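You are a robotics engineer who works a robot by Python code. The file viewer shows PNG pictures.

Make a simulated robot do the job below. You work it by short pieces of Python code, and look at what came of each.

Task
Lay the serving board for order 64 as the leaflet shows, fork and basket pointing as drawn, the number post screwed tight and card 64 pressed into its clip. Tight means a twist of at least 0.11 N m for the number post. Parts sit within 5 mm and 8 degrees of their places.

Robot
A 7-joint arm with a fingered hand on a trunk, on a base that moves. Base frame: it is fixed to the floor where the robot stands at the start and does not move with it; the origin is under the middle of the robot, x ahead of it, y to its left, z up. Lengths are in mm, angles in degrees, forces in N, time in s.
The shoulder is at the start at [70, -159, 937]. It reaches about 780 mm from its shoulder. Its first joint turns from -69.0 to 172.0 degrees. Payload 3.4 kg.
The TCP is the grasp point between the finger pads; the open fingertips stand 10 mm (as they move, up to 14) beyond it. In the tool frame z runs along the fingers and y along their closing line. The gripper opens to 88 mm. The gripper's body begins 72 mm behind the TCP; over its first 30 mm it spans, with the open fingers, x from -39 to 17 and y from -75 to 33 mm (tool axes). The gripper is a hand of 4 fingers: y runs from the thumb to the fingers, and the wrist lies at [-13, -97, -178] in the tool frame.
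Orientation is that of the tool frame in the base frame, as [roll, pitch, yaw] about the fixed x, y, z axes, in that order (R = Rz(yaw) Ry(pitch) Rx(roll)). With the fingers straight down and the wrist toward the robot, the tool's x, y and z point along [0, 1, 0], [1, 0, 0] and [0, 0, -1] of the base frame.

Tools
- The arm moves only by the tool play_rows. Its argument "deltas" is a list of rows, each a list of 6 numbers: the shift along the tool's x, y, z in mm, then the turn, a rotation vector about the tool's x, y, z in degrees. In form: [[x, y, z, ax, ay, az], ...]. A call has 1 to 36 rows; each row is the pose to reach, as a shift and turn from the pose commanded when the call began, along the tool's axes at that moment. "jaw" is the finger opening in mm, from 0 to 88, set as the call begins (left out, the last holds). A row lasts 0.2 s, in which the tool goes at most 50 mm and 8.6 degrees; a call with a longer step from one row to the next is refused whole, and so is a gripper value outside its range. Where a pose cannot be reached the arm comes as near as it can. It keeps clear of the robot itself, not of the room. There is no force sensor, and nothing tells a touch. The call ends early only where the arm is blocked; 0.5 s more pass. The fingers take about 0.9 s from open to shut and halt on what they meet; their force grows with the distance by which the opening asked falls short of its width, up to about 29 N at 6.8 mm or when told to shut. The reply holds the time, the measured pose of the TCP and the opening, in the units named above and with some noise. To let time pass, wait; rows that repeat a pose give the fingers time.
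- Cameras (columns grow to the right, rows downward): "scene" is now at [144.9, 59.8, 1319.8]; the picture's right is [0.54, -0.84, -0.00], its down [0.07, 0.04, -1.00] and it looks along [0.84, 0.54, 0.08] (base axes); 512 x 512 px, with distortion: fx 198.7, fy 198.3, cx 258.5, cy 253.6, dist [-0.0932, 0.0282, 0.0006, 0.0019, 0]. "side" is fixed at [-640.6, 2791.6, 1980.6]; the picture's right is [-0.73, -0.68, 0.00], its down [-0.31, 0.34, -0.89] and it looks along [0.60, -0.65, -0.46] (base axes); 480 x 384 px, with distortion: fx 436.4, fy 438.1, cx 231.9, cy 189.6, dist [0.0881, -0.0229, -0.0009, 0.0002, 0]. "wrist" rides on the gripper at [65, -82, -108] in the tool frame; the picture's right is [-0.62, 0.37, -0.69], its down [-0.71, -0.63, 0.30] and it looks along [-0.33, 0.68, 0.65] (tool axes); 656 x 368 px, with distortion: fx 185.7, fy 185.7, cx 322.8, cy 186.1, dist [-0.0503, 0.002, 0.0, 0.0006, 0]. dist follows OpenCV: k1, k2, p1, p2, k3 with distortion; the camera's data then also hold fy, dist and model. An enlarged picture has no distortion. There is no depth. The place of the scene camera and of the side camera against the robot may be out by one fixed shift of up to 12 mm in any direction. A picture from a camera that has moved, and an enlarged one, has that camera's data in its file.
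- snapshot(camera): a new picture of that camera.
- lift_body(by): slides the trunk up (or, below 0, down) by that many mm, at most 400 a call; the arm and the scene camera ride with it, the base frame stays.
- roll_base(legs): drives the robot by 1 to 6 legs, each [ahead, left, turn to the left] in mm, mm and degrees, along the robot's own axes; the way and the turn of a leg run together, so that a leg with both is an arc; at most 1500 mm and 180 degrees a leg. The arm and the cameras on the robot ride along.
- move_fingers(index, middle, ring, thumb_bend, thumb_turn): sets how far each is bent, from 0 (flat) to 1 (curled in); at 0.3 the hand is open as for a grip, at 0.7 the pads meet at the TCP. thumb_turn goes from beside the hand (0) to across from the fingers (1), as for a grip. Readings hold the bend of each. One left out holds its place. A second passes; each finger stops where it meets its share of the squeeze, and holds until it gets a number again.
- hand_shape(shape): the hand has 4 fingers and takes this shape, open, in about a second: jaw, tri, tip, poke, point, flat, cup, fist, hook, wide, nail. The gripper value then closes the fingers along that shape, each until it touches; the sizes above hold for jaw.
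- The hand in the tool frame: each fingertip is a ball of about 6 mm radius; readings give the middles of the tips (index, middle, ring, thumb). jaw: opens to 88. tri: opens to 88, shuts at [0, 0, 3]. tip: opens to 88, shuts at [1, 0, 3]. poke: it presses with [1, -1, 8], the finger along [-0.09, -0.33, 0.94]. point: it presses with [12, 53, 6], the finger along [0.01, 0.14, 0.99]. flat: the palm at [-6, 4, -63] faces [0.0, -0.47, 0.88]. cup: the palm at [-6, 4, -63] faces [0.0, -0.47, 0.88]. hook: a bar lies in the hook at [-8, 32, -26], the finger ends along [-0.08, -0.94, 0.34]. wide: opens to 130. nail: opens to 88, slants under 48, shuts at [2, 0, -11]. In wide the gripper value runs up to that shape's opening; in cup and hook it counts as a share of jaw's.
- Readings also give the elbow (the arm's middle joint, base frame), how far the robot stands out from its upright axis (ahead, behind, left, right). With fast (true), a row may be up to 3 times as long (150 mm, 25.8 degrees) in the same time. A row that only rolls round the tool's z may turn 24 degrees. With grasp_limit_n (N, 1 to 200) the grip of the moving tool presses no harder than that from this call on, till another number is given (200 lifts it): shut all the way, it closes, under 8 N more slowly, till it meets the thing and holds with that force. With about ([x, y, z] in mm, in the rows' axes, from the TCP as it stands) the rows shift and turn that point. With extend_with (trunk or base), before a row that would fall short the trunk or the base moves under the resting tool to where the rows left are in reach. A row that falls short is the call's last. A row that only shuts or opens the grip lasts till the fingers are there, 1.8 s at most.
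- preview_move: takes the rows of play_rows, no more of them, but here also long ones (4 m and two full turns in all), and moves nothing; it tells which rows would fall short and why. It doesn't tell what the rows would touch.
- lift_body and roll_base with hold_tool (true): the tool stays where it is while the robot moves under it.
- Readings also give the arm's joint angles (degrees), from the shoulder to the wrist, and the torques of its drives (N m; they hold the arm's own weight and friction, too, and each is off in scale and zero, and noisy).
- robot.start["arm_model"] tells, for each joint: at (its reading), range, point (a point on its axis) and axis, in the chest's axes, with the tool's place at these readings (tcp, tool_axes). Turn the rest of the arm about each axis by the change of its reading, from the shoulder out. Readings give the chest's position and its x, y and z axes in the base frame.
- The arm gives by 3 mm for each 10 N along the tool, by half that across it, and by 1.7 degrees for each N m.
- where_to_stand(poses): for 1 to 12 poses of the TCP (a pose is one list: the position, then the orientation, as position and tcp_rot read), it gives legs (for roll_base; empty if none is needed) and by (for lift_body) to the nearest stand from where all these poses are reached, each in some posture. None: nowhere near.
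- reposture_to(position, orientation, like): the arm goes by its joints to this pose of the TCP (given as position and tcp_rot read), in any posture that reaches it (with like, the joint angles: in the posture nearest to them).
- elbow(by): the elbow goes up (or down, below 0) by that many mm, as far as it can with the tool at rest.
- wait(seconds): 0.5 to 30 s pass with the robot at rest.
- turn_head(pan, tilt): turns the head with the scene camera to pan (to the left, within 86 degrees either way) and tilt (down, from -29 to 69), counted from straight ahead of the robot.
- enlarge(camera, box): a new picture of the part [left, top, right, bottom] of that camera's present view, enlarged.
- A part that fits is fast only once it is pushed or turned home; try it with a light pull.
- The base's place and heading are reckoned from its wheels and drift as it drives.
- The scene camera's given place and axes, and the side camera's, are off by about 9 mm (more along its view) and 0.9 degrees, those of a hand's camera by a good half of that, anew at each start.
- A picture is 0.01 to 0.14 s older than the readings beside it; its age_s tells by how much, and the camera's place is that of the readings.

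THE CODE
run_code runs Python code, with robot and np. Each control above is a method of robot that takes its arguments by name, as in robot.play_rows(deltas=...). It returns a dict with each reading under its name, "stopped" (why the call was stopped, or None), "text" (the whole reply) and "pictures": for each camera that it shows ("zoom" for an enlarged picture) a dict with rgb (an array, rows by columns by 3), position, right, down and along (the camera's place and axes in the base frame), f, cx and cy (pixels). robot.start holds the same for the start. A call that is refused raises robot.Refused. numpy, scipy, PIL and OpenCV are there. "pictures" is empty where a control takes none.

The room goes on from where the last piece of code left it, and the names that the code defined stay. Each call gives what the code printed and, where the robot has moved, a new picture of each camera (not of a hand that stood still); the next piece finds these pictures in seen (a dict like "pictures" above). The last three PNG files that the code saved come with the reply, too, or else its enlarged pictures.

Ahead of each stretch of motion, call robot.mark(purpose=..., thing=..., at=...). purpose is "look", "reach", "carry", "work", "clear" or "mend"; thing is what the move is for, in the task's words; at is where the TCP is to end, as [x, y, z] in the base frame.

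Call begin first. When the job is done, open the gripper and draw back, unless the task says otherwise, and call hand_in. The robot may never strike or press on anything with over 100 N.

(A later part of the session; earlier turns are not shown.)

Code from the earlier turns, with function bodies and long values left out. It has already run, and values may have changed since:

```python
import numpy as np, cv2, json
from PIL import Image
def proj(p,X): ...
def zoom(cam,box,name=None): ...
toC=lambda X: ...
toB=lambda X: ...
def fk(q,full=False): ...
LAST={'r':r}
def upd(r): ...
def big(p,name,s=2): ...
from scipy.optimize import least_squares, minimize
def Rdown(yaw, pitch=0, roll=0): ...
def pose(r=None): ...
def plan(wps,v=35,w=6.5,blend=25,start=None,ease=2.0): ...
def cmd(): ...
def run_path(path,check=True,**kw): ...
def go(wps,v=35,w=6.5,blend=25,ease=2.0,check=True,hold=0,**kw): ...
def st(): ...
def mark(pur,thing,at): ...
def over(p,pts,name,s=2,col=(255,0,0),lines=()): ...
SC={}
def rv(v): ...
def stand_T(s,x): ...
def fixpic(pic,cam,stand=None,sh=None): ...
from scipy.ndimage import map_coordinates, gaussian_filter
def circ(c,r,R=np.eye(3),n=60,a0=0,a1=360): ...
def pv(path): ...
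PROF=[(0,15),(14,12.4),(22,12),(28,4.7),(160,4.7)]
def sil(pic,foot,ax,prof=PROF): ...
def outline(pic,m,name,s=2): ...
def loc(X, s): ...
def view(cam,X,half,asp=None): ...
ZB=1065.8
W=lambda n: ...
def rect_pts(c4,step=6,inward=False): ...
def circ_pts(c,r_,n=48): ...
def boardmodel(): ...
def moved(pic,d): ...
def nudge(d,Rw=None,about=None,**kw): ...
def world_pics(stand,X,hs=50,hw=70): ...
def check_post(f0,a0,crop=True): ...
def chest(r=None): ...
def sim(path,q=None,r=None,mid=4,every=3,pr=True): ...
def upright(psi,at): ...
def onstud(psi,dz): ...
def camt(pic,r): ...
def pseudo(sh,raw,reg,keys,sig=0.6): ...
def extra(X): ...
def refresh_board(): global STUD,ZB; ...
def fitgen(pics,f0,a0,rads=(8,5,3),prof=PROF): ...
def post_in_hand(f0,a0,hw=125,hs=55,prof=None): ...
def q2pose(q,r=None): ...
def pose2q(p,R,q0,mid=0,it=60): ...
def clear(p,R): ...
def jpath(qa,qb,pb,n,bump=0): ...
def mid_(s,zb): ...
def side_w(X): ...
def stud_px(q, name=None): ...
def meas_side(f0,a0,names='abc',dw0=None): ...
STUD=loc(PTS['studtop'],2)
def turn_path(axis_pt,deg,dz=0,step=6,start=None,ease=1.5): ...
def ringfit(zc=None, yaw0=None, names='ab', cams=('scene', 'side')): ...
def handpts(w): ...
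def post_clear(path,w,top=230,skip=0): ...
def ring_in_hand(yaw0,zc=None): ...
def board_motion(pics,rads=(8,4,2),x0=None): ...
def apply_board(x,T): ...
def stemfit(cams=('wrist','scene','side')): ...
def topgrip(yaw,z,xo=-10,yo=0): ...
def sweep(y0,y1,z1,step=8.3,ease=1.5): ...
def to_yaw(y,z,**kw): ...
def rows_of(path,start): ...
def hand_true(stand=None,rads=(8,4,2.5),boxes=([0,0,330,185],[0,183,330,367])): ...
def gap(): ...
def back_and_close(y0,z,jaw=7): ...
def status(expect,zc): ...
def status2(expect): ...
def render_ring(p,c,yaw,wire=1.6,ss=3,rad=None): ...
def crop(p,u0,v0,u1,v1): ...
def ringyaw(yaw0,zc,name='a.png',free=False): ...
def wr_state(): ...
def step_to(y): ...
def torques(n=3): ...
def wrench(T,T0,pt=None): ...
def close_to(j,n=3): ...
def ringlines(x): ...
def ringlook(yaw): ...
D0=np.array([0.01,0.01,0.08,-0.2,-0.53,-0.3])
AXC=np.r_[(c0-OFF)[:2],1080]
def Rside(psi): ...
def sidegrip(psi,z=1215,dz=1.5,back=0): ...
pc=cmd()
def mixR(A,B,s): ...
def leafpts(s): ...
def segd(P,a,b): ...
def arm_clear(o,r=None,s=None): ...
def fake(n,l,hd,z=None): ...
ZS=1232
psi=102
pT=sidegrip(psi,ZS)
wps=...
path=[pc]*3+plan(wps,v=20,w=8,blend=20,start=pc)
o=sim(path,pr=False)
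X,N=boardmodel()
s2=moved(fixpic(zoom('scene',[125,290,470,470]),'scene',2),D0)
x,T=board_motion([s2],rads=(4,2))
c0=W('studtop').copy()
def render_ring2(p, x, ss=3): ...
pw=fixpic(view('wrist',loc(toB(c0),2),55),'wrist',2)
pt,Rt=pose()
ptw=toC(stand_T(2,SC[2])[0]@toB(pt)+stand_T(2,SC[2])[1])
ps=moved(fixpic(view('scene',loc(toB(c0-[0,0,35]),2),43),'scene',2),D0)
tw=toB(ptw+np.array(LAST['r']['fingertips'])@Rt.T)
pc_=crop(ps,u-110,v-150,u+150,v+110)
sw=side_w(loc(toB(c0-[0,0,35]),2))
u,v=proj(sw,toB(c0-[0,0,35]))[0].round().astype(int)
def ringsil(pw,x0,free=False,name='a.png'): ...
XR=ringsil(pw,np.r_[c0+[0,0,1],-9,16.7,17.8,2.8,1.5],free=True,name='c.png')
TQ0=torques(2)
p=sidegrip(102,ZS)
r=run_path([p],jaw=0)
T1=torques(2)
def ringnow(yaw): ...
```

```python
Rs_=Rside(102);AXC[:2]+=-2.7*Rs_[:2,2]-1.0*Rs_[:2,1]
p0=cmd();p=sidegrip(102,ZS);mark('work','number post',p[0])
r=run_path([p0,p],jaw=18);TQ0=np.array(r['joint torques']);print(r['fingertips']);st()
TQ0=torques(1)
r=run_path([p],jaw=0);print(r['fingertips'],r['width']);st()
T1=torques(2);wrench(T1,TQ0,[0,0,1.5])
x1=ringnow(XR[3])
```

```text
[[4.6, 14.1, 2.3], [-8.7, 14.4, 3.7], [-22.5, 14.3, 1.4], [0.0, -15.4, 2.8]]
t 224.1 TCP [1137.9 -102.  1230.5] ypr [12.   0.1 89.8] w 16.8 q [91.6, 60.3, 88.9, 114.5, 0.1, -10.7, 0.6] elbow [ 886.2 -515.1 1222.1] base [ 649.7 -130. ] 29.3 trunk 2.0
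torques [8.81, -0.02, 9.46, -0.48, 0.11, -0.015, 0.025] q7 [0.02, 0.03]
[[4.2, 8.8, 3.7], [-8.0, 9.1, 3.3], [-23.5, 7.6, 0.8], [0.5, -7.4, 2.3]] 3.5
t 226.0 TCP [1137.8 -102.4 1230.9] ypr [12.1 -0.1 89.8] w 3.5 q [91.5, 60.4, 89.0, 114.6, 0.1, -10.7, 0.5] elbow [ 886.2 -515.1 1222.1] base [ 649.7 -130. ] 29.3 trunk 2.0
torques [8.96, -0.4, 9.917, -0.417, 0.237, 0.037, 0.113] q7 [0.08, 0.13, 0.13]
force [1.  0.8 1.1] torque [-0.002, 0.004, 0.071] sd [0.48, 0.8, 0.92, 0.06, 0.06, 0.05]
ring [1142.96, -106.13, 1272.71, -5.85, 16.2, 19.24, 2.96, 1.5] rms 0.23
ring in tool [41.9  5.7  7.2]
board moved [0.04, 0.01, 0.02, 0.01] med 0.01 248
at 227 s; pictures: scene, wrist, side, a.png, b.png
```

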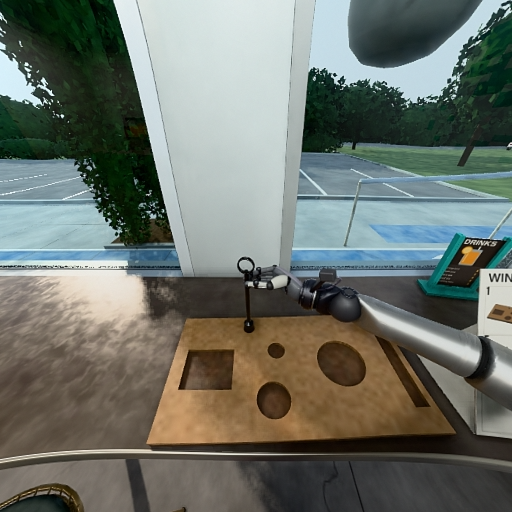

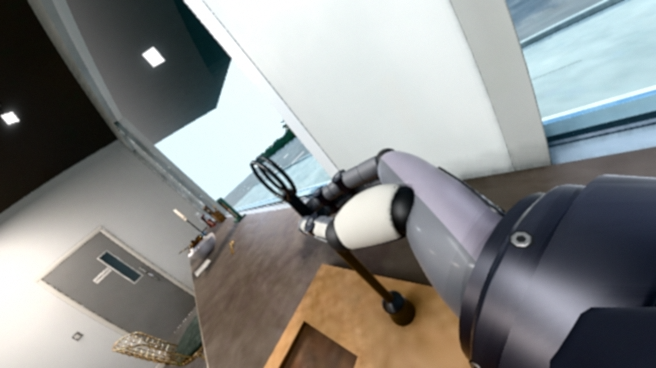

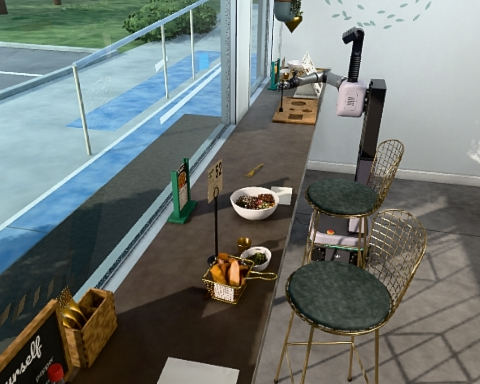

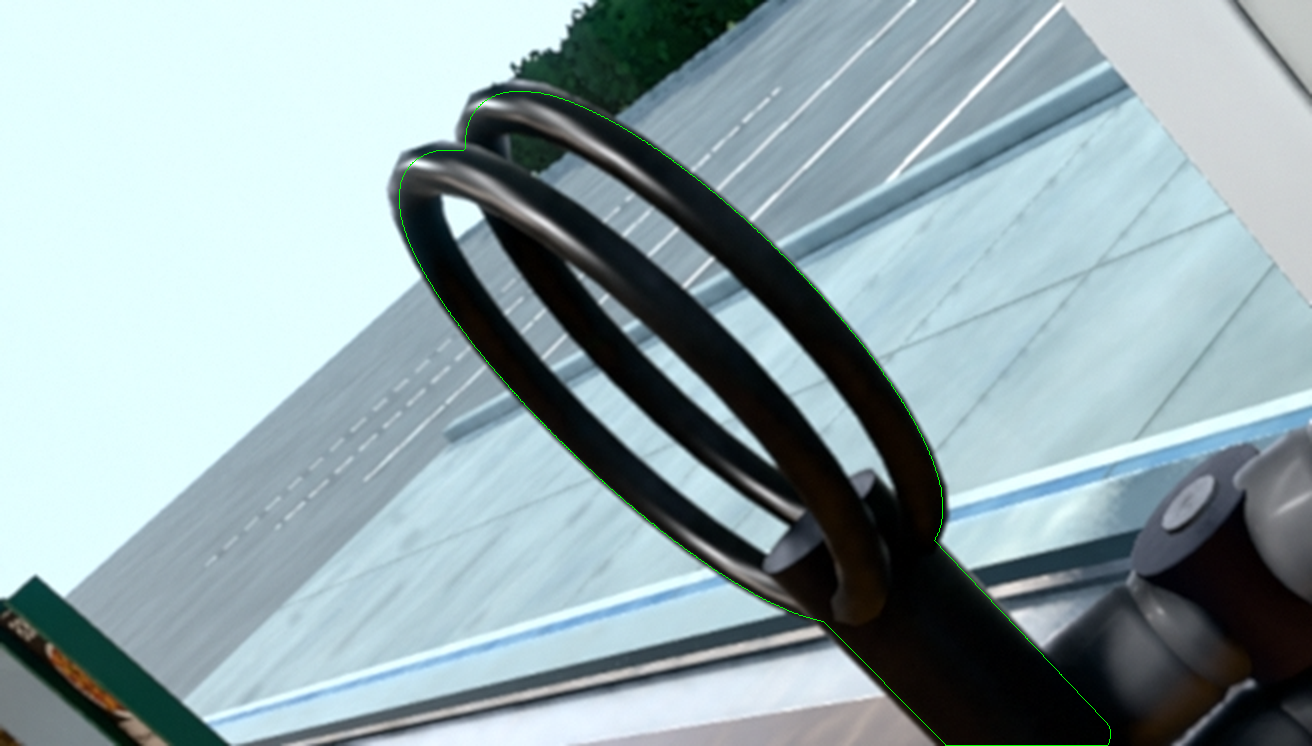

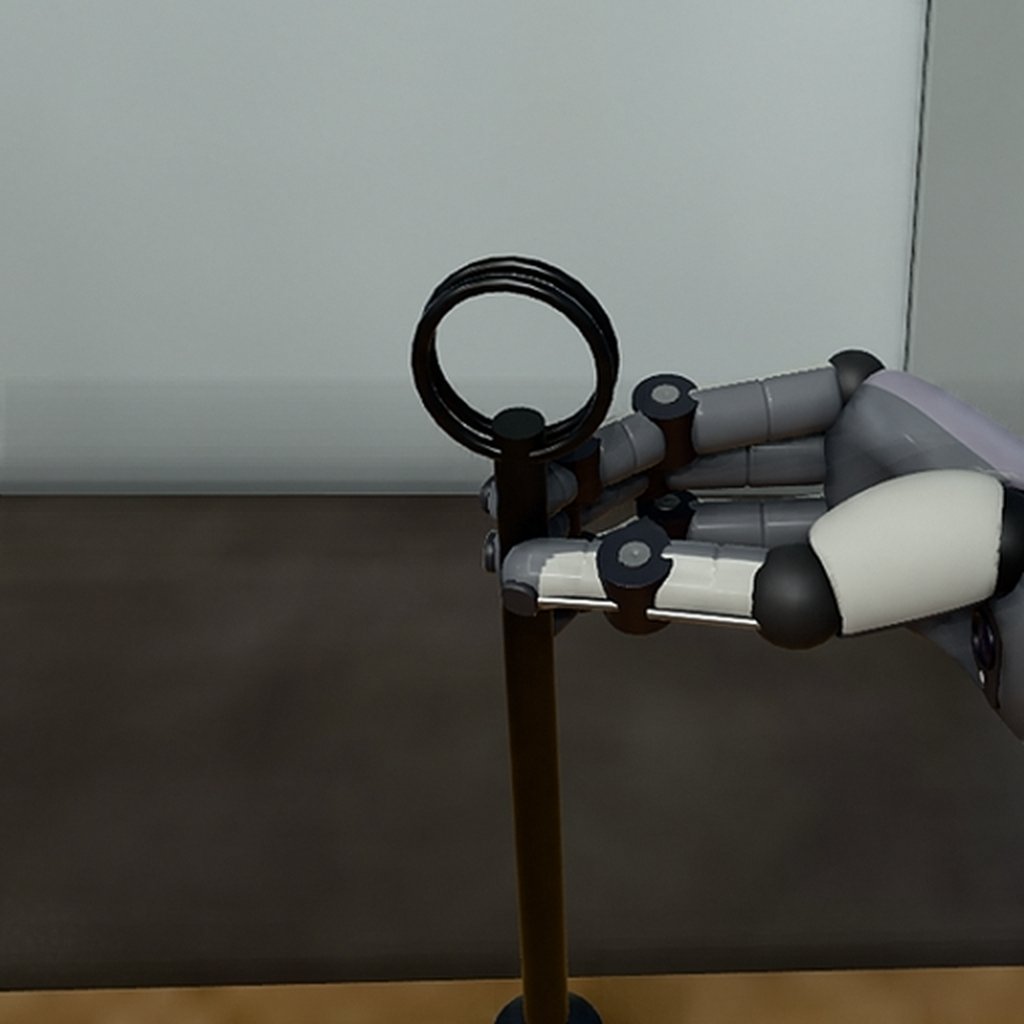

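```python
p0,R0c=cmd();PIV=p0+R0c@np.array([0,0.6,2.6]);PSI=[102]
def twist(deg):
    p0,R0c=cmd();n=int(np.ceil(abs(deg)/3.5))+1;s=(1-np.cos(np.linspace(0,np.pi,n+1)[1:]))/2
    path=[(PIV+rv([0,0,deg*a])@(p0-PIV),rv([0,0,deg*a])@R0c) for a in s]
    o=sim(path,pr=False);print('elbow clear',arm_clear(o))
    mark('work','number post',path[-1][0]);r=run_path(path);PSI[0]+=deg;st();print(r['fingertips'],r['width']);return r
r=twist(-14)
T2=torques(1);wrench(T2,TQ0,[0,0,2.5])
x2=ringnow(-14)
```

```text
elbow clear [37, 41, 45, 48, 50]
t 228.5 TCP [1136.6 -104.6 1232.5] ypr [-2.1 -0.3 90. ] w 2.1 q [91.8, 63.1, 88.8, 125.9, -0.2, 12.1, 0.8] elbow [ 875.6 -523.8 1218.3] base [ 649.7 -130. ] 29.3 trunk 2.0
[[5.4, 7.4, 3.4], [-12.1, 7.6, 3.8], [-23.5, 6.9, -0.1], [-1.3, -7.0, 2.2]] 2.1
torques [8.615, -1.24, 9.735, -0.355, -0.08, 0.03, 0.135] q7 [0.15, 0.12]
force [0.9 2.  3.8] torque [-0.016, 0.027, 0.081] sd [0.49, 0.92, 1.49, 0.06, 0.06, 0.05]
ring [1147.57, -101.71, 1271.82, -2.97, 16.2, 19.24, 2.96, 1.5] rms 0.35
ring in tool [39.6  8.7 14.8]
board moved [0.05, 0.1, 0.01, 0.03] med 0.02 246
at 229 s; pictures: scene, wrist, side, a.png, b.png
```

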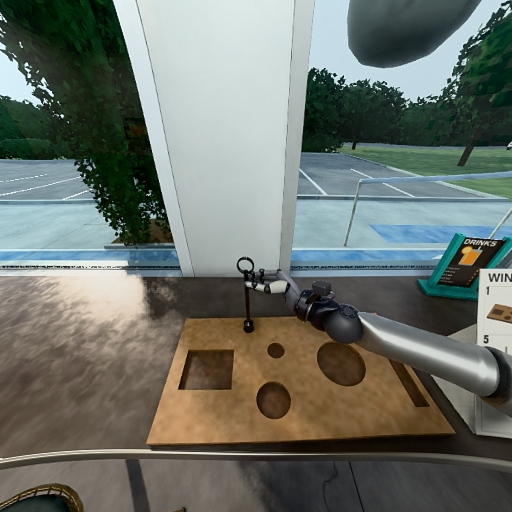

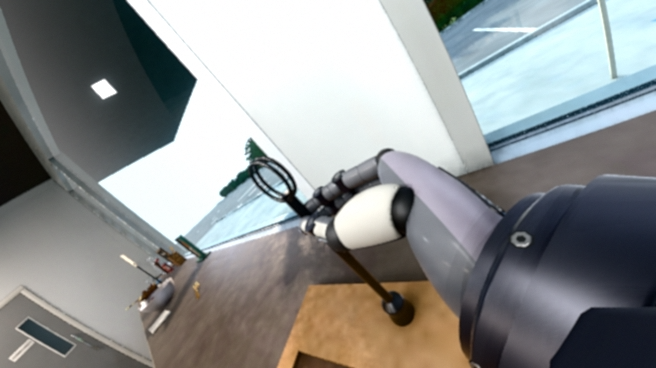

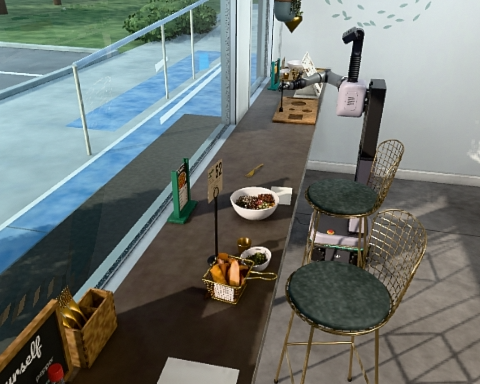

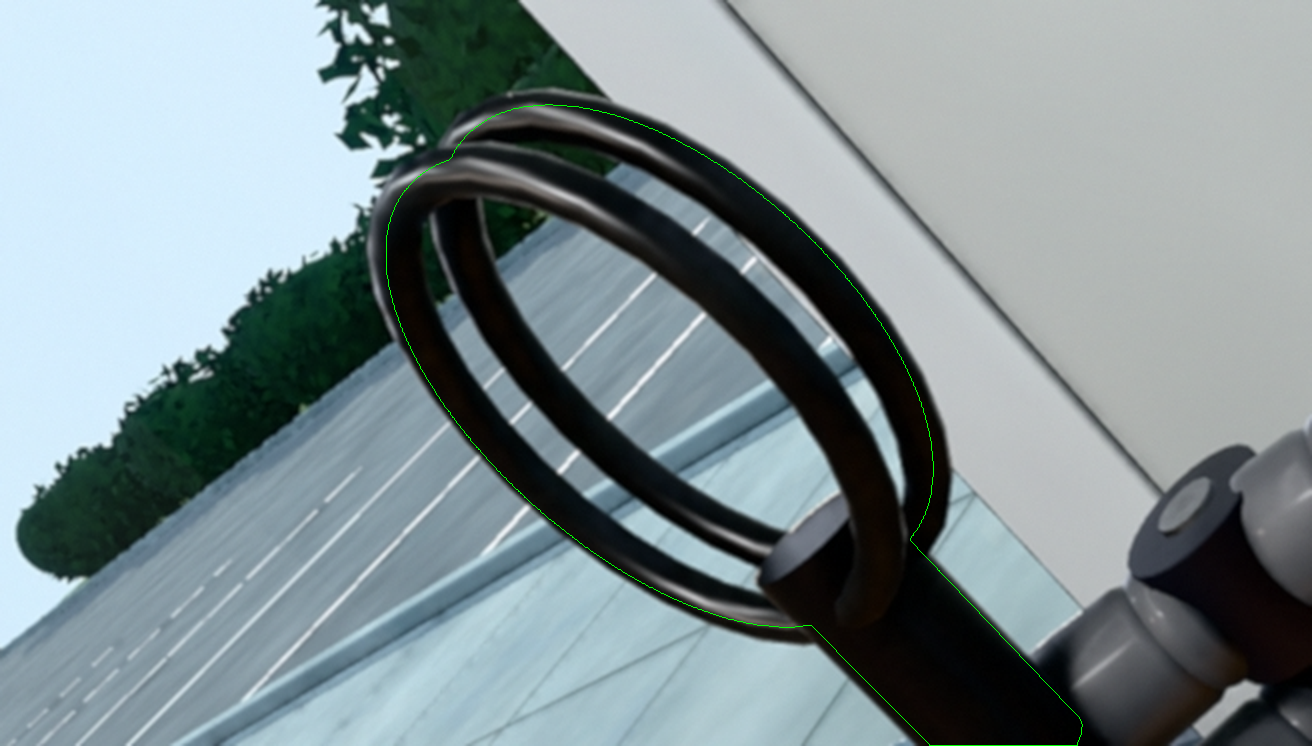

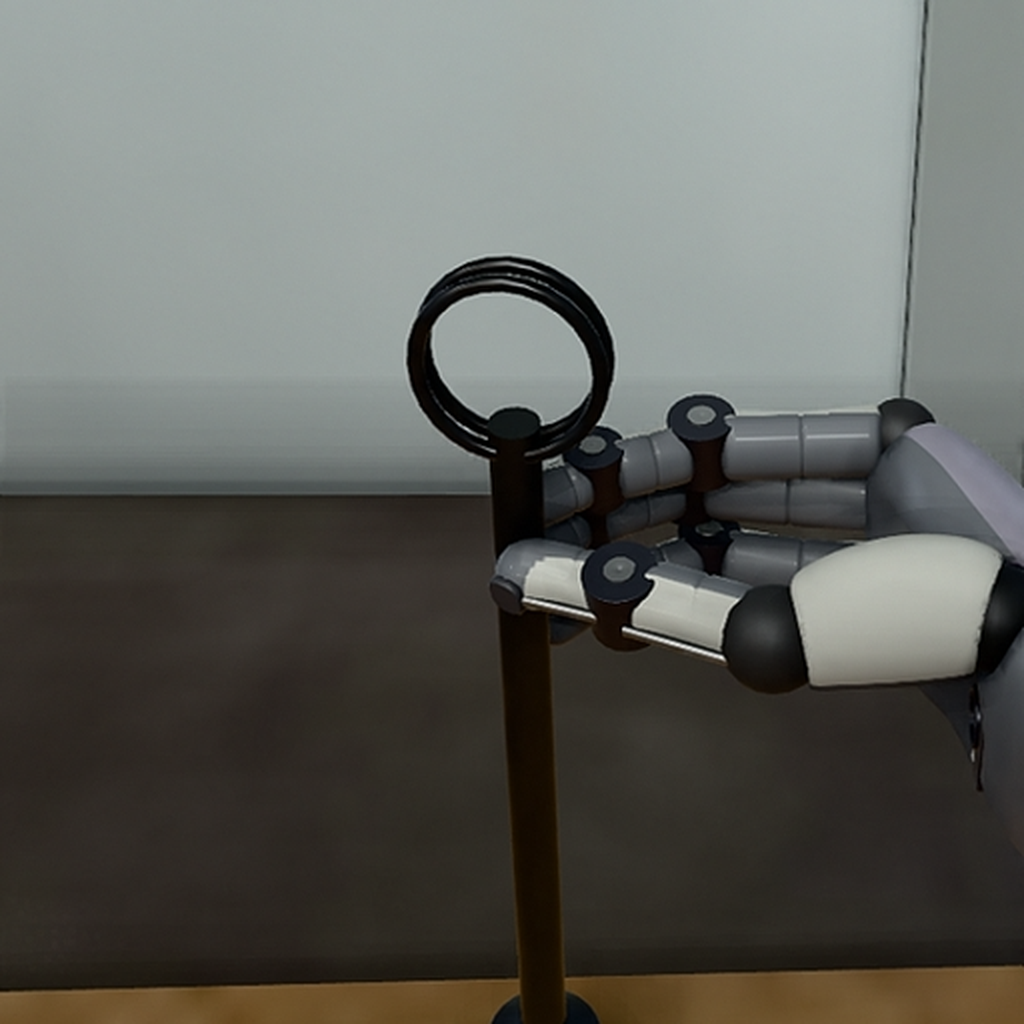

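```python
TT=np.array([upd(robot.wait(seconds=0.5))['joint torques'] for _ in range(8)]);print(TT.mean(0).round(3).tolist(),TT.std(0).round(3).tolist());print(LAST['r']['fingertips']);st()
q=np.array(LAST['r']['joint angles']);p,R,pts,axs=fk(q,True);c=p+R@np.array([0,0,2.5]);J=np.vstack([(np.cross(axs,c-pts)@R).T/1000,(axs@R).T]).T
for j in J: print(j.round(3).tolist())
print(TQ0.round(3).tolist(),T1.round(3).tolist())
TL=TT.mean(0);JL=J
pw=fixpic(view('wrist',loc(toB(c0),2),55),'wrist',2)
over(pw,[],'a.png',lines=[toB(l) for l in ringlines(np.r_[XR[:3]+[0,.5,0],-7,XR[4],XR[5],XR[6],0])])
```

```text
[9.206, -1.63, 10.618, -0.227, -0.114, -0.094, 0.121] [0.295, 0.239, 0.285, 0.107, 0.049, 0.055, 0.008]
[[6.8, 8.1, 2.2], [-7.9, 8.7, 2.3], [-23.1, 7.2, -0.2], [0.5, -7.2, 1.8]]
t 233.1 TCP [1137.4 -104.8 1232. ] ypr [-2.  -0.1 89.8] w 3.0 q [92.1, 63.1, 88.5, 125.9, 0.1, 12.1, 0.7] elbow [ 875.6 -523.8 1218.3] base [ 649.7 -130. ] 29.3 trunk 2.0
[0.415, -0.015, -0.002, -0.003, 0.04, -0.999]
[0.005, 0.203, -0.407, -0.999, 0.034, 0.005]
[0.455, -0.017, -0.003, 0.013, 0.488, -0.873]
[-0.007, -0.433, 0.246, 1.0, -0.011, 0.008]
[-0.012, 0.012, -0.006, -0.003, 0.421, 0.907]
[0.002, 0.18, -0.097, -1.0, 0.01, -0.007]
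[0.031, 0.01, -0.008, 0.0, 0.602, 0.799]
[8.81, -0.02, 9.46, -0.48, 0.11, -0.015, 0.025] [8.96, -0.4, 9.917, -0.417, 0.237, 0.037, 0.113]
at 233 s; pictures: scene, wrist, side, a.png
```

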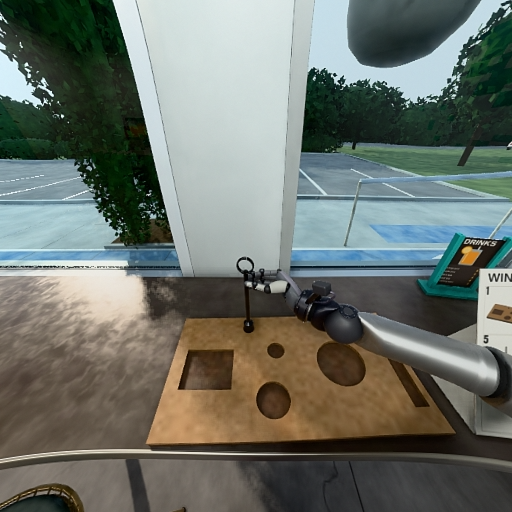

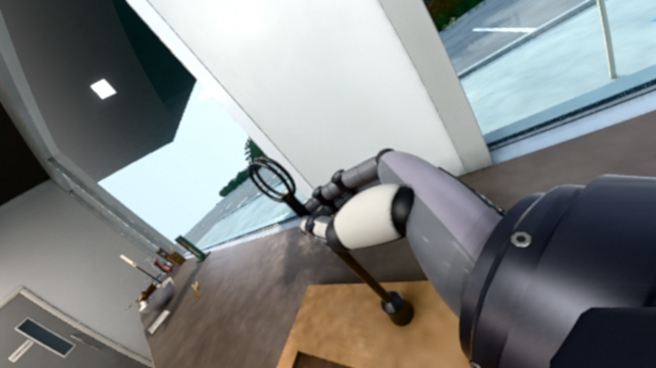

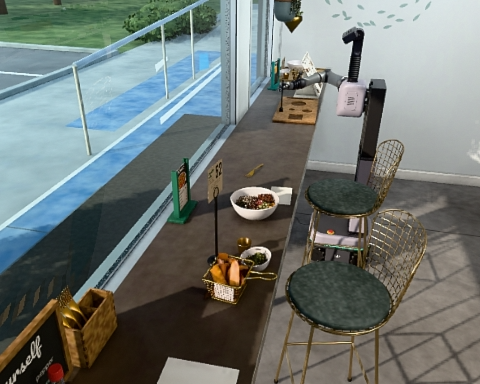

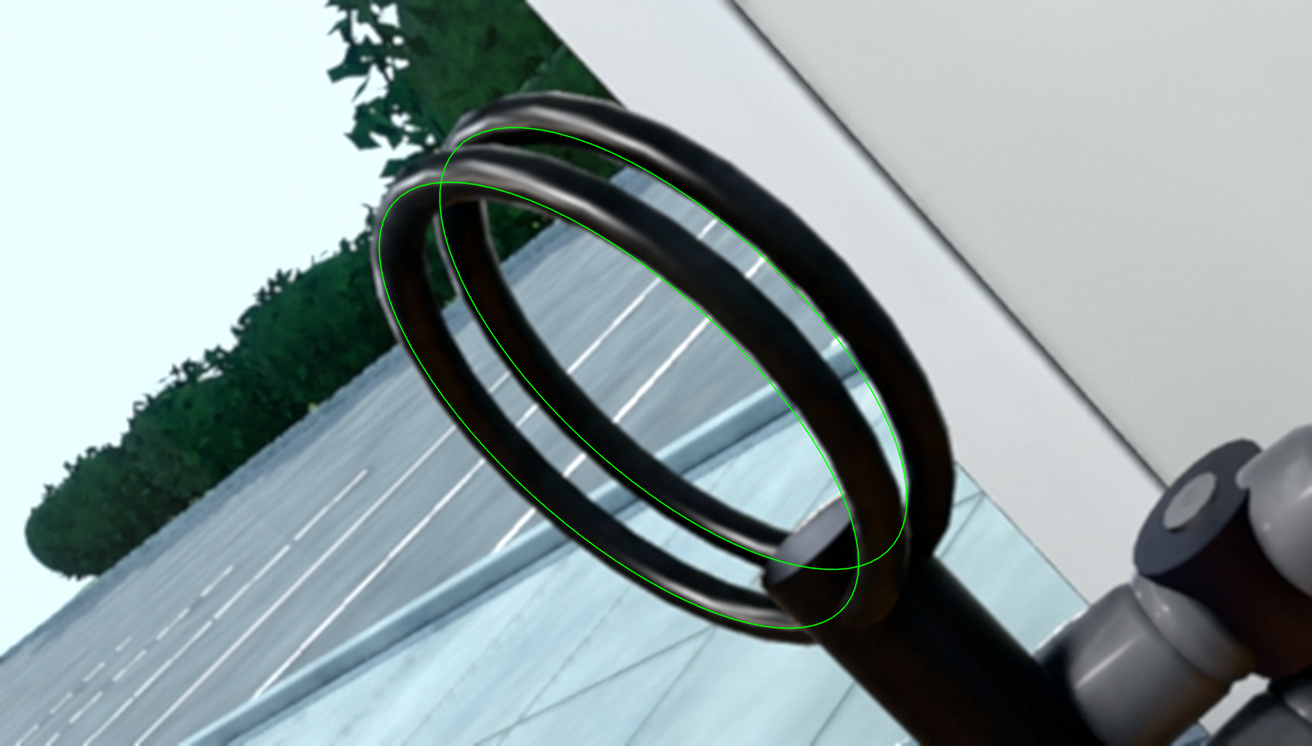

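```python
mark('clear','number post',cmd()[0])
r=upd(robot.hand_shape(shape='tri'));print(r['fingertips'],r['bend'],r['width']);st()
TT=np.array([upd(robot.wait(seconds=0.5))['joint torques'] for _ in range(3)]+[r['joint torques']]);dT=TL-TT.mean(0);print(dT.round(3).tolist())
A=JL[[1,3,5]][:,[1,2,3]];print('Fy,Fz,tx',np.linalg.solve(A,dT[[1,3,5]]).round(3).tolist())
x3=ringnow(-7)
def collar(yaw,h=19.7,beta=30,off=0.5):
    Rz=rv([0,0,yaw]);b=np.radians(beta)
    z=np.array([0,np.sin(b),-np.cos(b)]);y=np.array([1.,0,0]);R=Rz@np.stack([np.cross(y,z),y,z],1)
    return np.r_[AX2[:2],ZB+h+1.3]-Rz@np.array([0,off,0]),R
AX2=STUD+[-1.3,-1.8,0];print(AX2,AXC,STUD)
pc=cmd();pT=collar(12)
wps=[(np.r_[AX2[:2]+[0,-4],1170],mixR(pc[1],pT[1],.62)),(pT[0]+[0,0,35],pT[1]),pT]
path=plan(wps,v=20,w=8,blend=20,start=pc);print(len(path),pv(path))
o=sim(path);print(arm_clear(o));print(post_clear(path,60))
o2=sim([collar(y) for y in np.arange(12,-35,-6)],q=o[-1][0]);print(arm_clear(o2))
```

```text
[[7.6, 44.6, 4.2], [-8.3, 48.3, 4.0], [-20.8, -6.7, -42.9], [-0.9, -45.1, 2.9]] [0.34, 0.31, 0.93, 0.33, 0.98] 82.4
t 234.0 TCP [1136.7 -103.9 1232.9] ypr [-2.  -0.1 90. ] w 82.4 q [92.0, 63.0, 88.6, 125.9, 0.1, 12.2, 0.8] elbow [ 877.9 -523.5 1218.5] base [ 649.8 -129.9] 29.3 trunk 2.0
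[1.181, -1.4, 1.52, 0.22, 0.046, -0.094, 0.081]
Fy,Fz,tx [2.067, 4.36, 0.043]
ring [1144.54, -105.73, 1272.35, -4.15, 16.2, 19.24, 2.96, 1.5] rms 0.331
ring in tool [41.   5.5 11.8]
board moved [0.03, 0.03, 0.01, 0.02] med 0.02 247
[1137.3 -101.8 1080. ] [1136.9 -103.7 1080. ] [1138.6 -100.  1080. ]
12 every row is in reach
0 [ 95.  63.  85. 126.   2.  11.  -1.] 0.0 el [ 875. -527. 1228.] wr [1035. -280. 1222.]
3 [131.  54.  49. 122.  16.   4. -13.] 0.0 el [ 873. -503. 1322.] wr [1048. -280. 1247.]
6 [148.  34.  30. 119.  18.  -2. -14.] 0.0 el [ 872. -432. 1409.] wr [1059. -254. 1269.]
9 [150.  18.  25. 117.  17.  -2. -13.] 0.0 el [ 882. -365. 1436.] wr [1063. -220. 1256.]
11 [146.  19.  26. 117.  16.   1. -14.] 0.0 el [ 894. -369. 1426.] wr [1063. -220. 1238.]
[53, 62, 76, 92, 110, 130, 151, 174, 194, 195, 188, 186]
[21, 21, 21, 21, 21, 21, 21, 21, 21, 22, 22, 22]
0 [146.  19.  26. 117.  16.   1. -14.] 0.0 el [ 894. -369. 1426.] wr [1063. -220. 1238.]
3 [153.   9.  24. 123.  30.  13.  -4.] 0.0 el [ 875. -319. 1452.] wr [1030. -191. 1238.]
6 [158.  -5.  25. 125.  51.  19.   2.] 0.0 el [ 850. -252. 1465.] wr [1008. -154. 1238.]
7 [160. -10.  26. 124.  62.  20.   1.] 0.0 el [ 840. -229. 1465.] wr [1003. -140. 1238.]
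[186, 202, 218, 236, 256, 275, 280, 280]
at 236 s; pictures: scene, wrist, side, a.png, b.png
```

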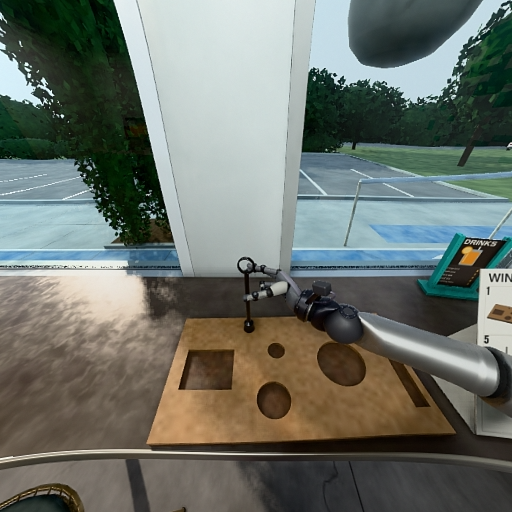

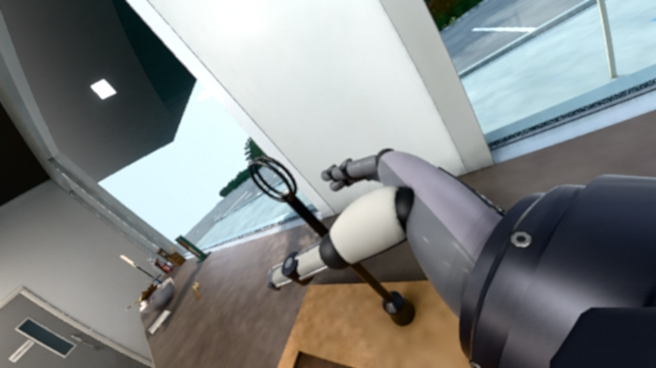

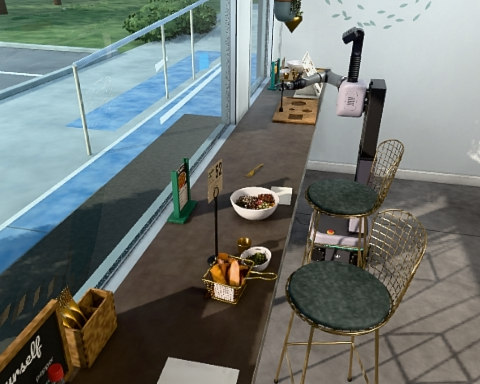

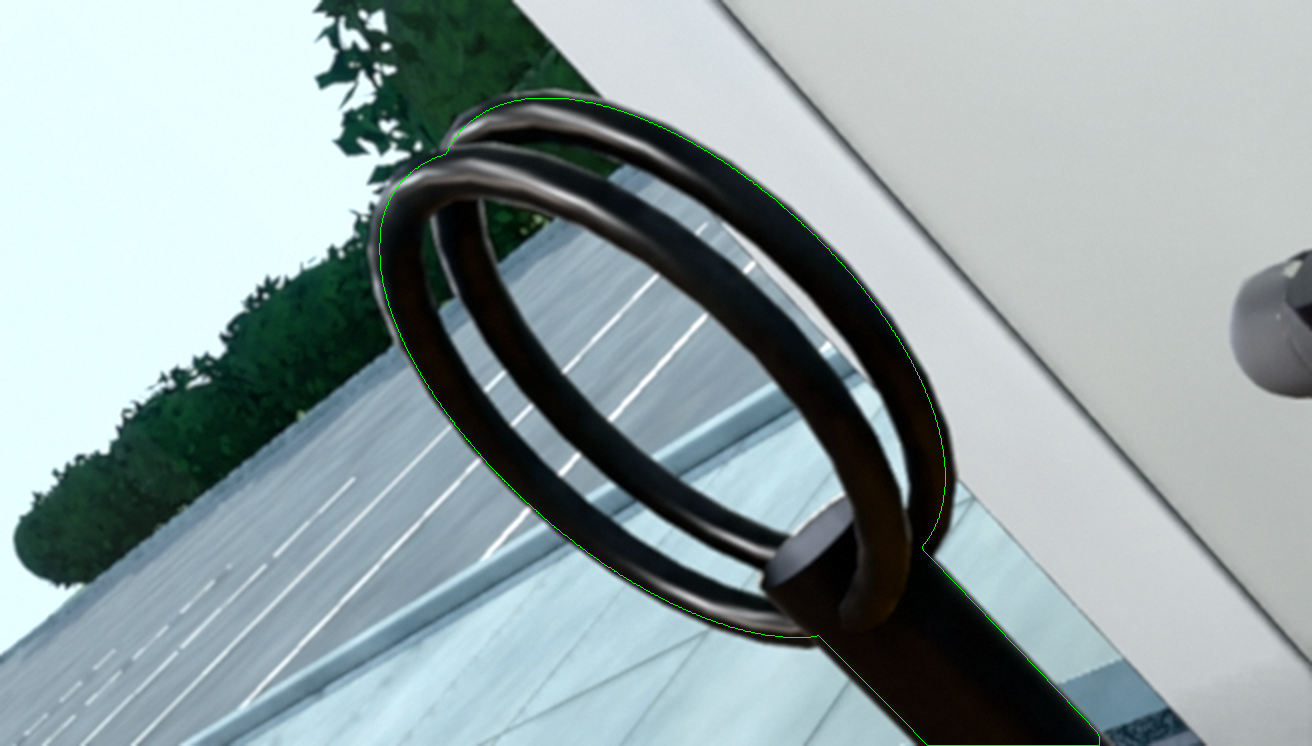

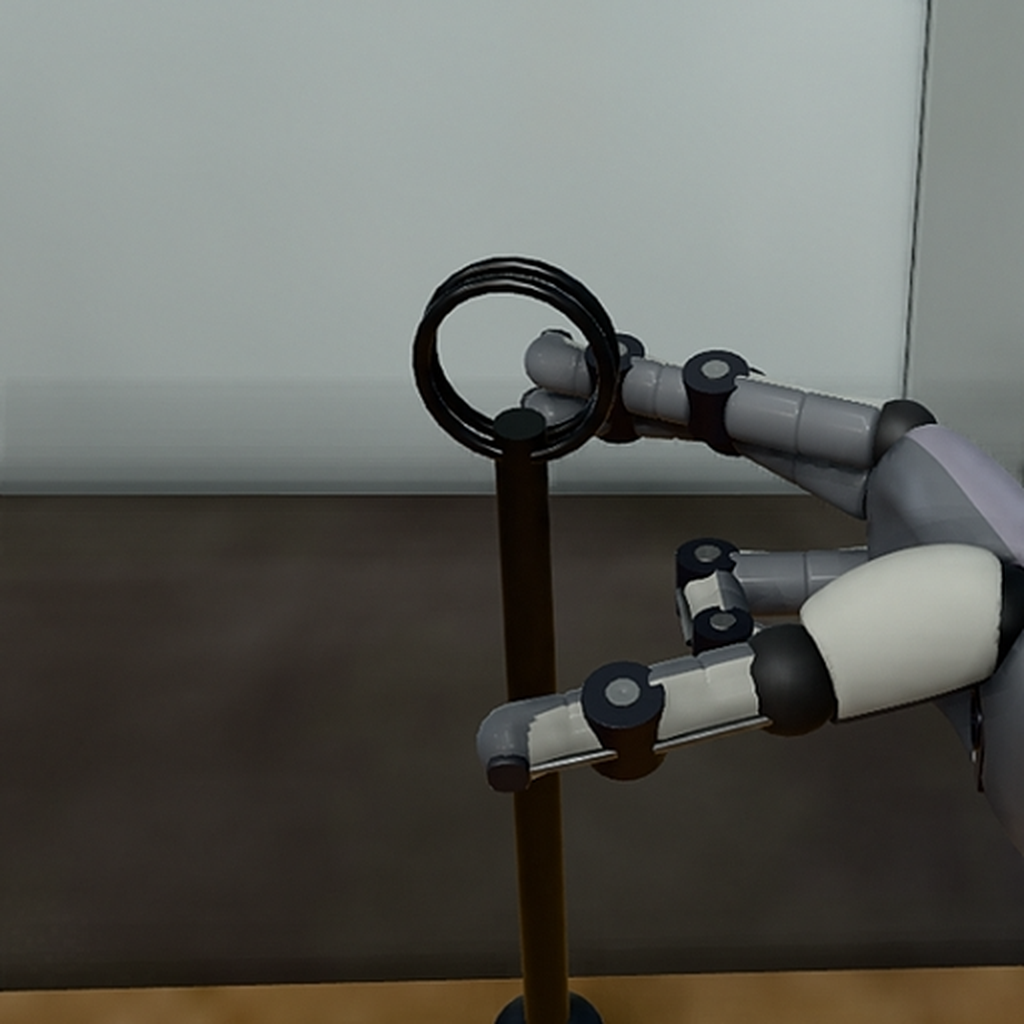

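```python
pT=collar(12,19.2,31,1.2)
wps=[(np.r_[AX2[:2]+[0,-4],1170],mixR(pc[1],pT[1],.62)),(pT[0]+[0,0,35],pT[1]),pT]
mark('reach','number post',pT[0])
r=go(wps,v=20,w=7.5,blend=20,jaw=50);print(r['fingertips'])
TQ0=torques(3)
big(robot.snapshot(camera='wrist')['pictures']['wrist'],'c.png')
pt,Rt,d=hand_true();cc=W('studtop').copy();cc[2]=ZB+16
print('true',pt,'collar in tool',(cc-pt)@Rt,'collar-TCP',cc-pt)
tw=pt+np.array(r['fingertips'])@Rt.T;print('tips rel collar axis/board',(tw-[cc[0],cc[1],ZB]).round(1).tolist())
pw=moved(fixpic(view('wrist',loc(toB(cc),2),70),'wrist',2),d)
over(pw,toB(tw),'a.png',lines=[toB(circ(np.r_[cc[:2],ZB+z_],r_)) for z_,r_ in PROF[:4]])
ps=moved(fixpic(view('scene',loc(toB(cc),2),43),'scene',2),D0)
over(ps,toB(tw),'b.png',lines=[toB(circ(np.r_[cc[:2],ZB+z_],r_)) for z_,r_ in PROF[:4]])
```

```text
t 238.4 TCP [1139.4 -101.  1089.8] ypr [11.8 -0.1 31. ] w 50.1 q [145.7, 20.0, 26.3, 116.7, 13.8, 0.6, -12.4] elbow [ 893.2 -370.2 1422.3] base [ 649.7 -130. ] 29.3 trunk 2.0
[[6.8, 32.0, 2.4], [-6.9, 30.6, 4.0], [-21.0, -5.7, -46.1], [0.7, -32.0, 3.3]]
torques [8.84, -0.592, 5.07, -2.588, -0.003, 0.365, 0.05] q7 [0.03, 0.06, 0.06, 0.05]
reg [0.01, 0.03, 0.1, -0.05, 1.07, -2.13] 73 med 0.04
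true [1141.  -113.1 1088.3] collar in tool [-0.6 -0.9  3.6] collar-TCP [-1.1  1.1 -3.4]
tips rel collar axis/board [[31.0, 12.4, 20.9], [31.9, 1.4, 12.4], [4.0, -43.1, 48.2], [-30.6, -5.4, 16.8]]
at 240 s; pictures: scene, wrist, side, c.png, a.png, b.png
```

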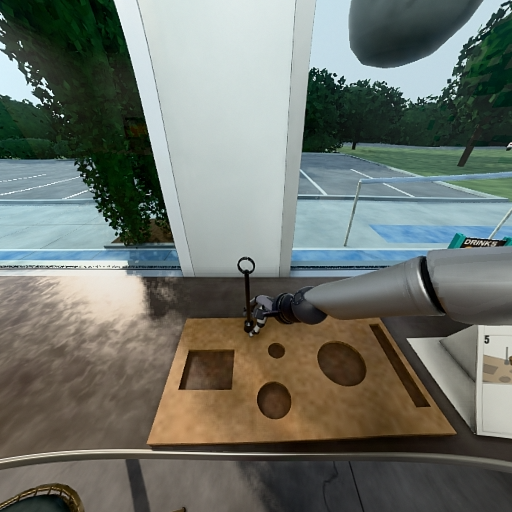

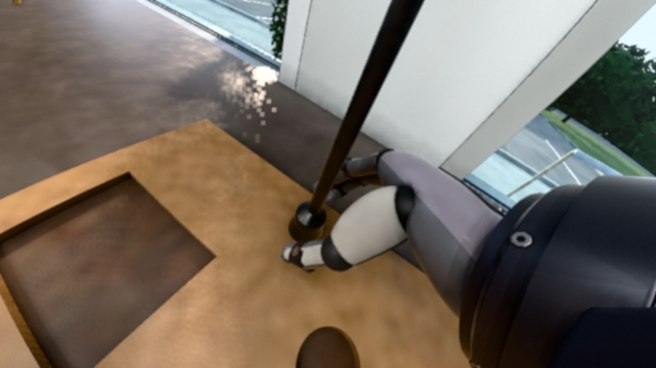

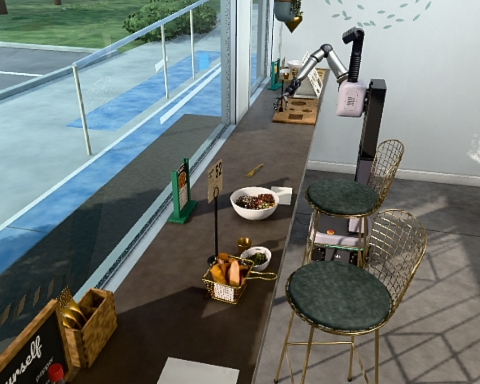

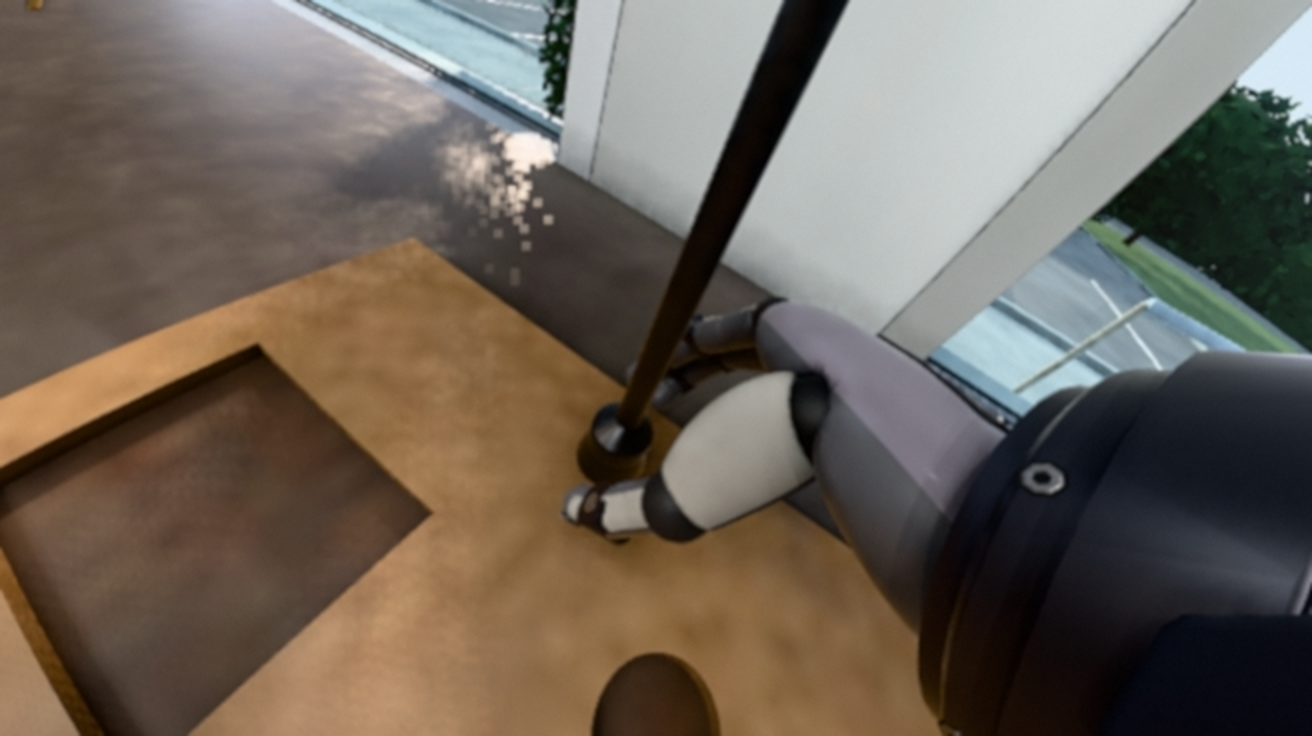

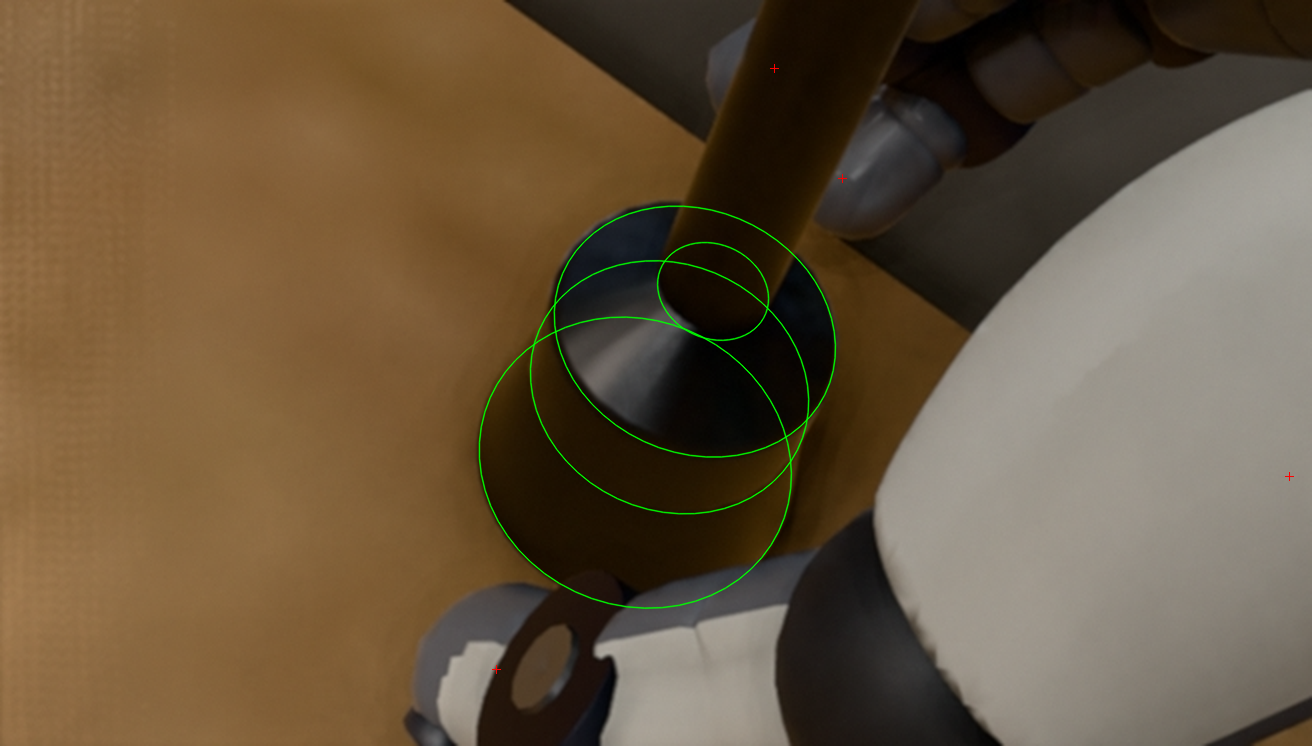

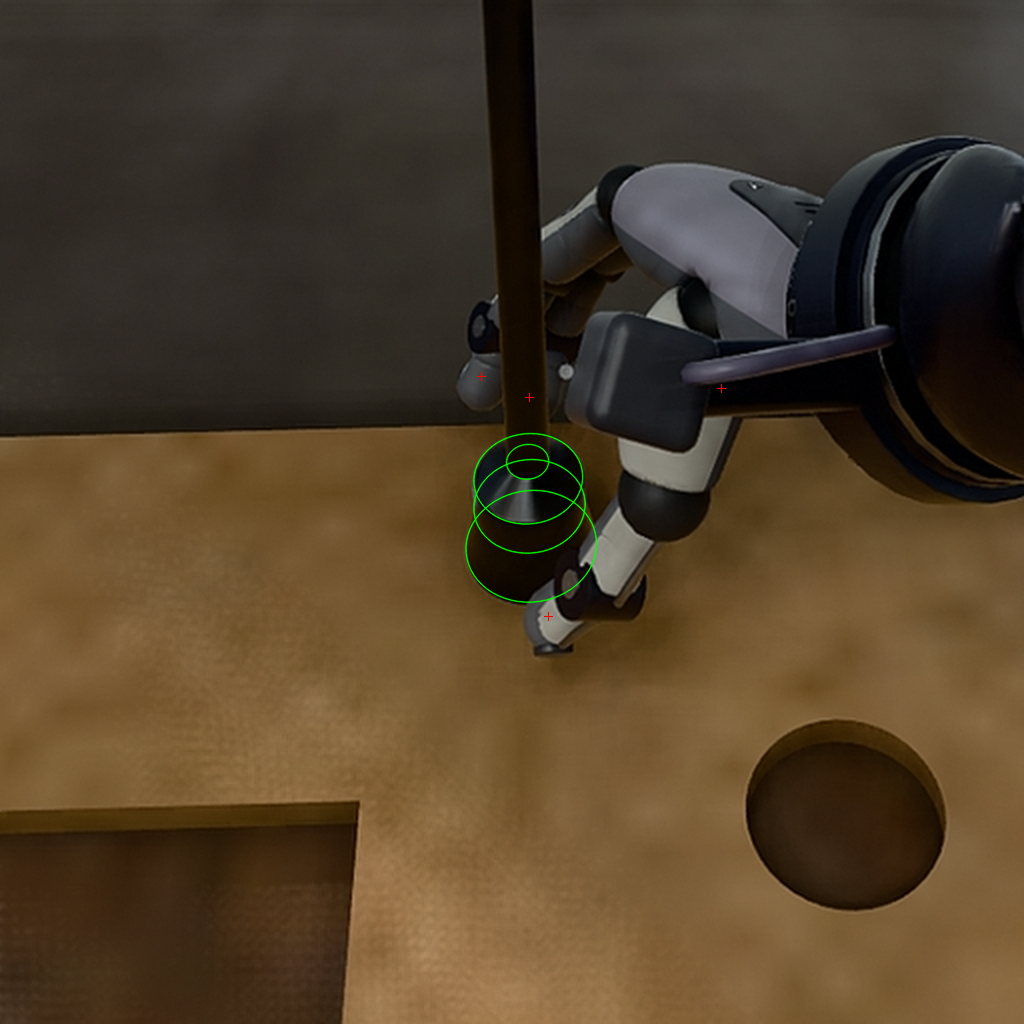

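```python
def ring2(y0,show=True):
    ps=moved(fixpic(view('scene',loc(toB(c0),2),43),'scene',2),D0);u,v=proj(ps,toB(c0))[0].round().astype(int);ps=crop(ps,u-70,v-65,u+70,v+75)
    sw=side_w(loc(toB(c0),2));u,v=proj(sw,toB(c0))[0].round().astype(int);sw=crop(sw,u-20,v-28,u+20,v+30)
    g=ps['rgb'].astype(float).mean(2);bg=np.median(g[:20,:20]);dark=np.clip((bg*.85-g)/(bg*.3),0,1);x0=np.r_[c0+[0,0,.5],y0,16.7,18.2,2.9,1.5]
    def full(y): x=x0.copy();x[1:6]+=y;return x
    y=np.zeros(5)
    for sg in(2,.7):
        res=least_squares(lambda y:gaussian_filter(render_ring2(ps,full(y-1),4)-dark,sg)[:125].ravel(),y+1,diff_step=.2,max_nfev=15,x_scale=[1,1,4,.5,.5]);y=res.x-1
    x=full(y);print('ring(scene)',x.round(1).tolist())
    if show:
        outline(ps,render_ring2(ps,x),'a.png',5);over(sw,[],'b.png',s=14,lines=[toB(l) for l in ringlines(np.r_[x[:7],0])])
    return x,ps,sw
xa,psa,swa=ring2(-7,False)
AX2[:2]+=-0.9*Rdown(12)[:2,1]
p=collar(12,17.8,31,1.2);mark('work','number post',p[0])
r=run_path([p],jaw=0,grasp_limit_n=20);print(r['fingertips'],r['width']);st()
T1=torques(1);wrench(T1,TQ0,[-.6,0,3])
p0,R0c=cmd();PIV=p0+R0c@np.array([-0.6,0,3.6]);PSI=[12]
r=twist(-10)
T2=torques(2);w=wrench(T2,TQ0,[-.6,0,3])
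xb,psb,swb=ring2(-12)
s2=moved(fixpic(zoom('scene',[125,290,470,470]),'scene',2),D0);board_motion([s2],rads=(6,4,2))
Image.fromarray(np.hstack([swa['rgb'],swb['rgb']])).resize((80*10,58*10),Image.LANCZOS).save('c.png')
```

```text
ring(scene) [1139.9, -112.0, 1272.8, -7.2, 16.5, 18.6, 2.9, 1.5]
[[6.3, 21.9, 3.0], [-7.4, 22.2, 3.1], [-21.0, -5.7, -46.1], [1.1, -23.9, 3.3]] 33.8
t 240.7 TCP [1138.6 -102.  1087.3] ypr [11.8  0.  31. ] w 33.8 q [145.5, 20.1, 26.4, 116.9, 13.7, 1.0, -12.5] elbow [ 896.2 -371.4 1420.6] base [ 649.7 -130. ] 29.3 trunk 2.0
torques [8.545, -0.695, 5.355, -2.37, -0.015, 0.405, 0.045] q7 [0.04, 0.05]
force [0.5 0.8 1.6] torque [-0.02, -0.004, -0.016] sd [0.6, 0.85, 1.12, 0.06, 0.06, 0.05]
elbow clear [183, 192, 202, 206]
t 242.8 TCP [1138.  -101.2 1086.2] ypr [ 1.9 -0.1 30.9] w 16.8 q [149.1, 14.7, 25.0, 120.9, 20.2, 8.7, -6.6] elbow [ 883.4 -345.5 1434.6] base [ 649.7 -130. ] 29.3 trunk 2.0
[[7.8, 13.5, 3.2], [-6.9, 16.0, 4.7], [-21.2, -3.9, -54.2], [-2.2, -15.0, 2.5]] 16.8
torques [7.837, 0.46, 2.623, -2.37, 0.067, 0.473, 0.103] q7 [0.13, 0.08, 0.1]
force [-4.5 -0.1 -1.1] torque [0.03, 0.021, 0.214] sd [0.58, 0.81, 1.24, 0.06, 0.06, 0.05]
ring(scene) [1139.9, -112.0, 1272.8, -7.4, 16.5, 18.7, 2.9, 1.5]
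board moved [0.07, 0.15, 0.03, 0.01] med 0.02 236
at 244 s; pictures: scene, wrist, side, a.png, b.png, c.png
```

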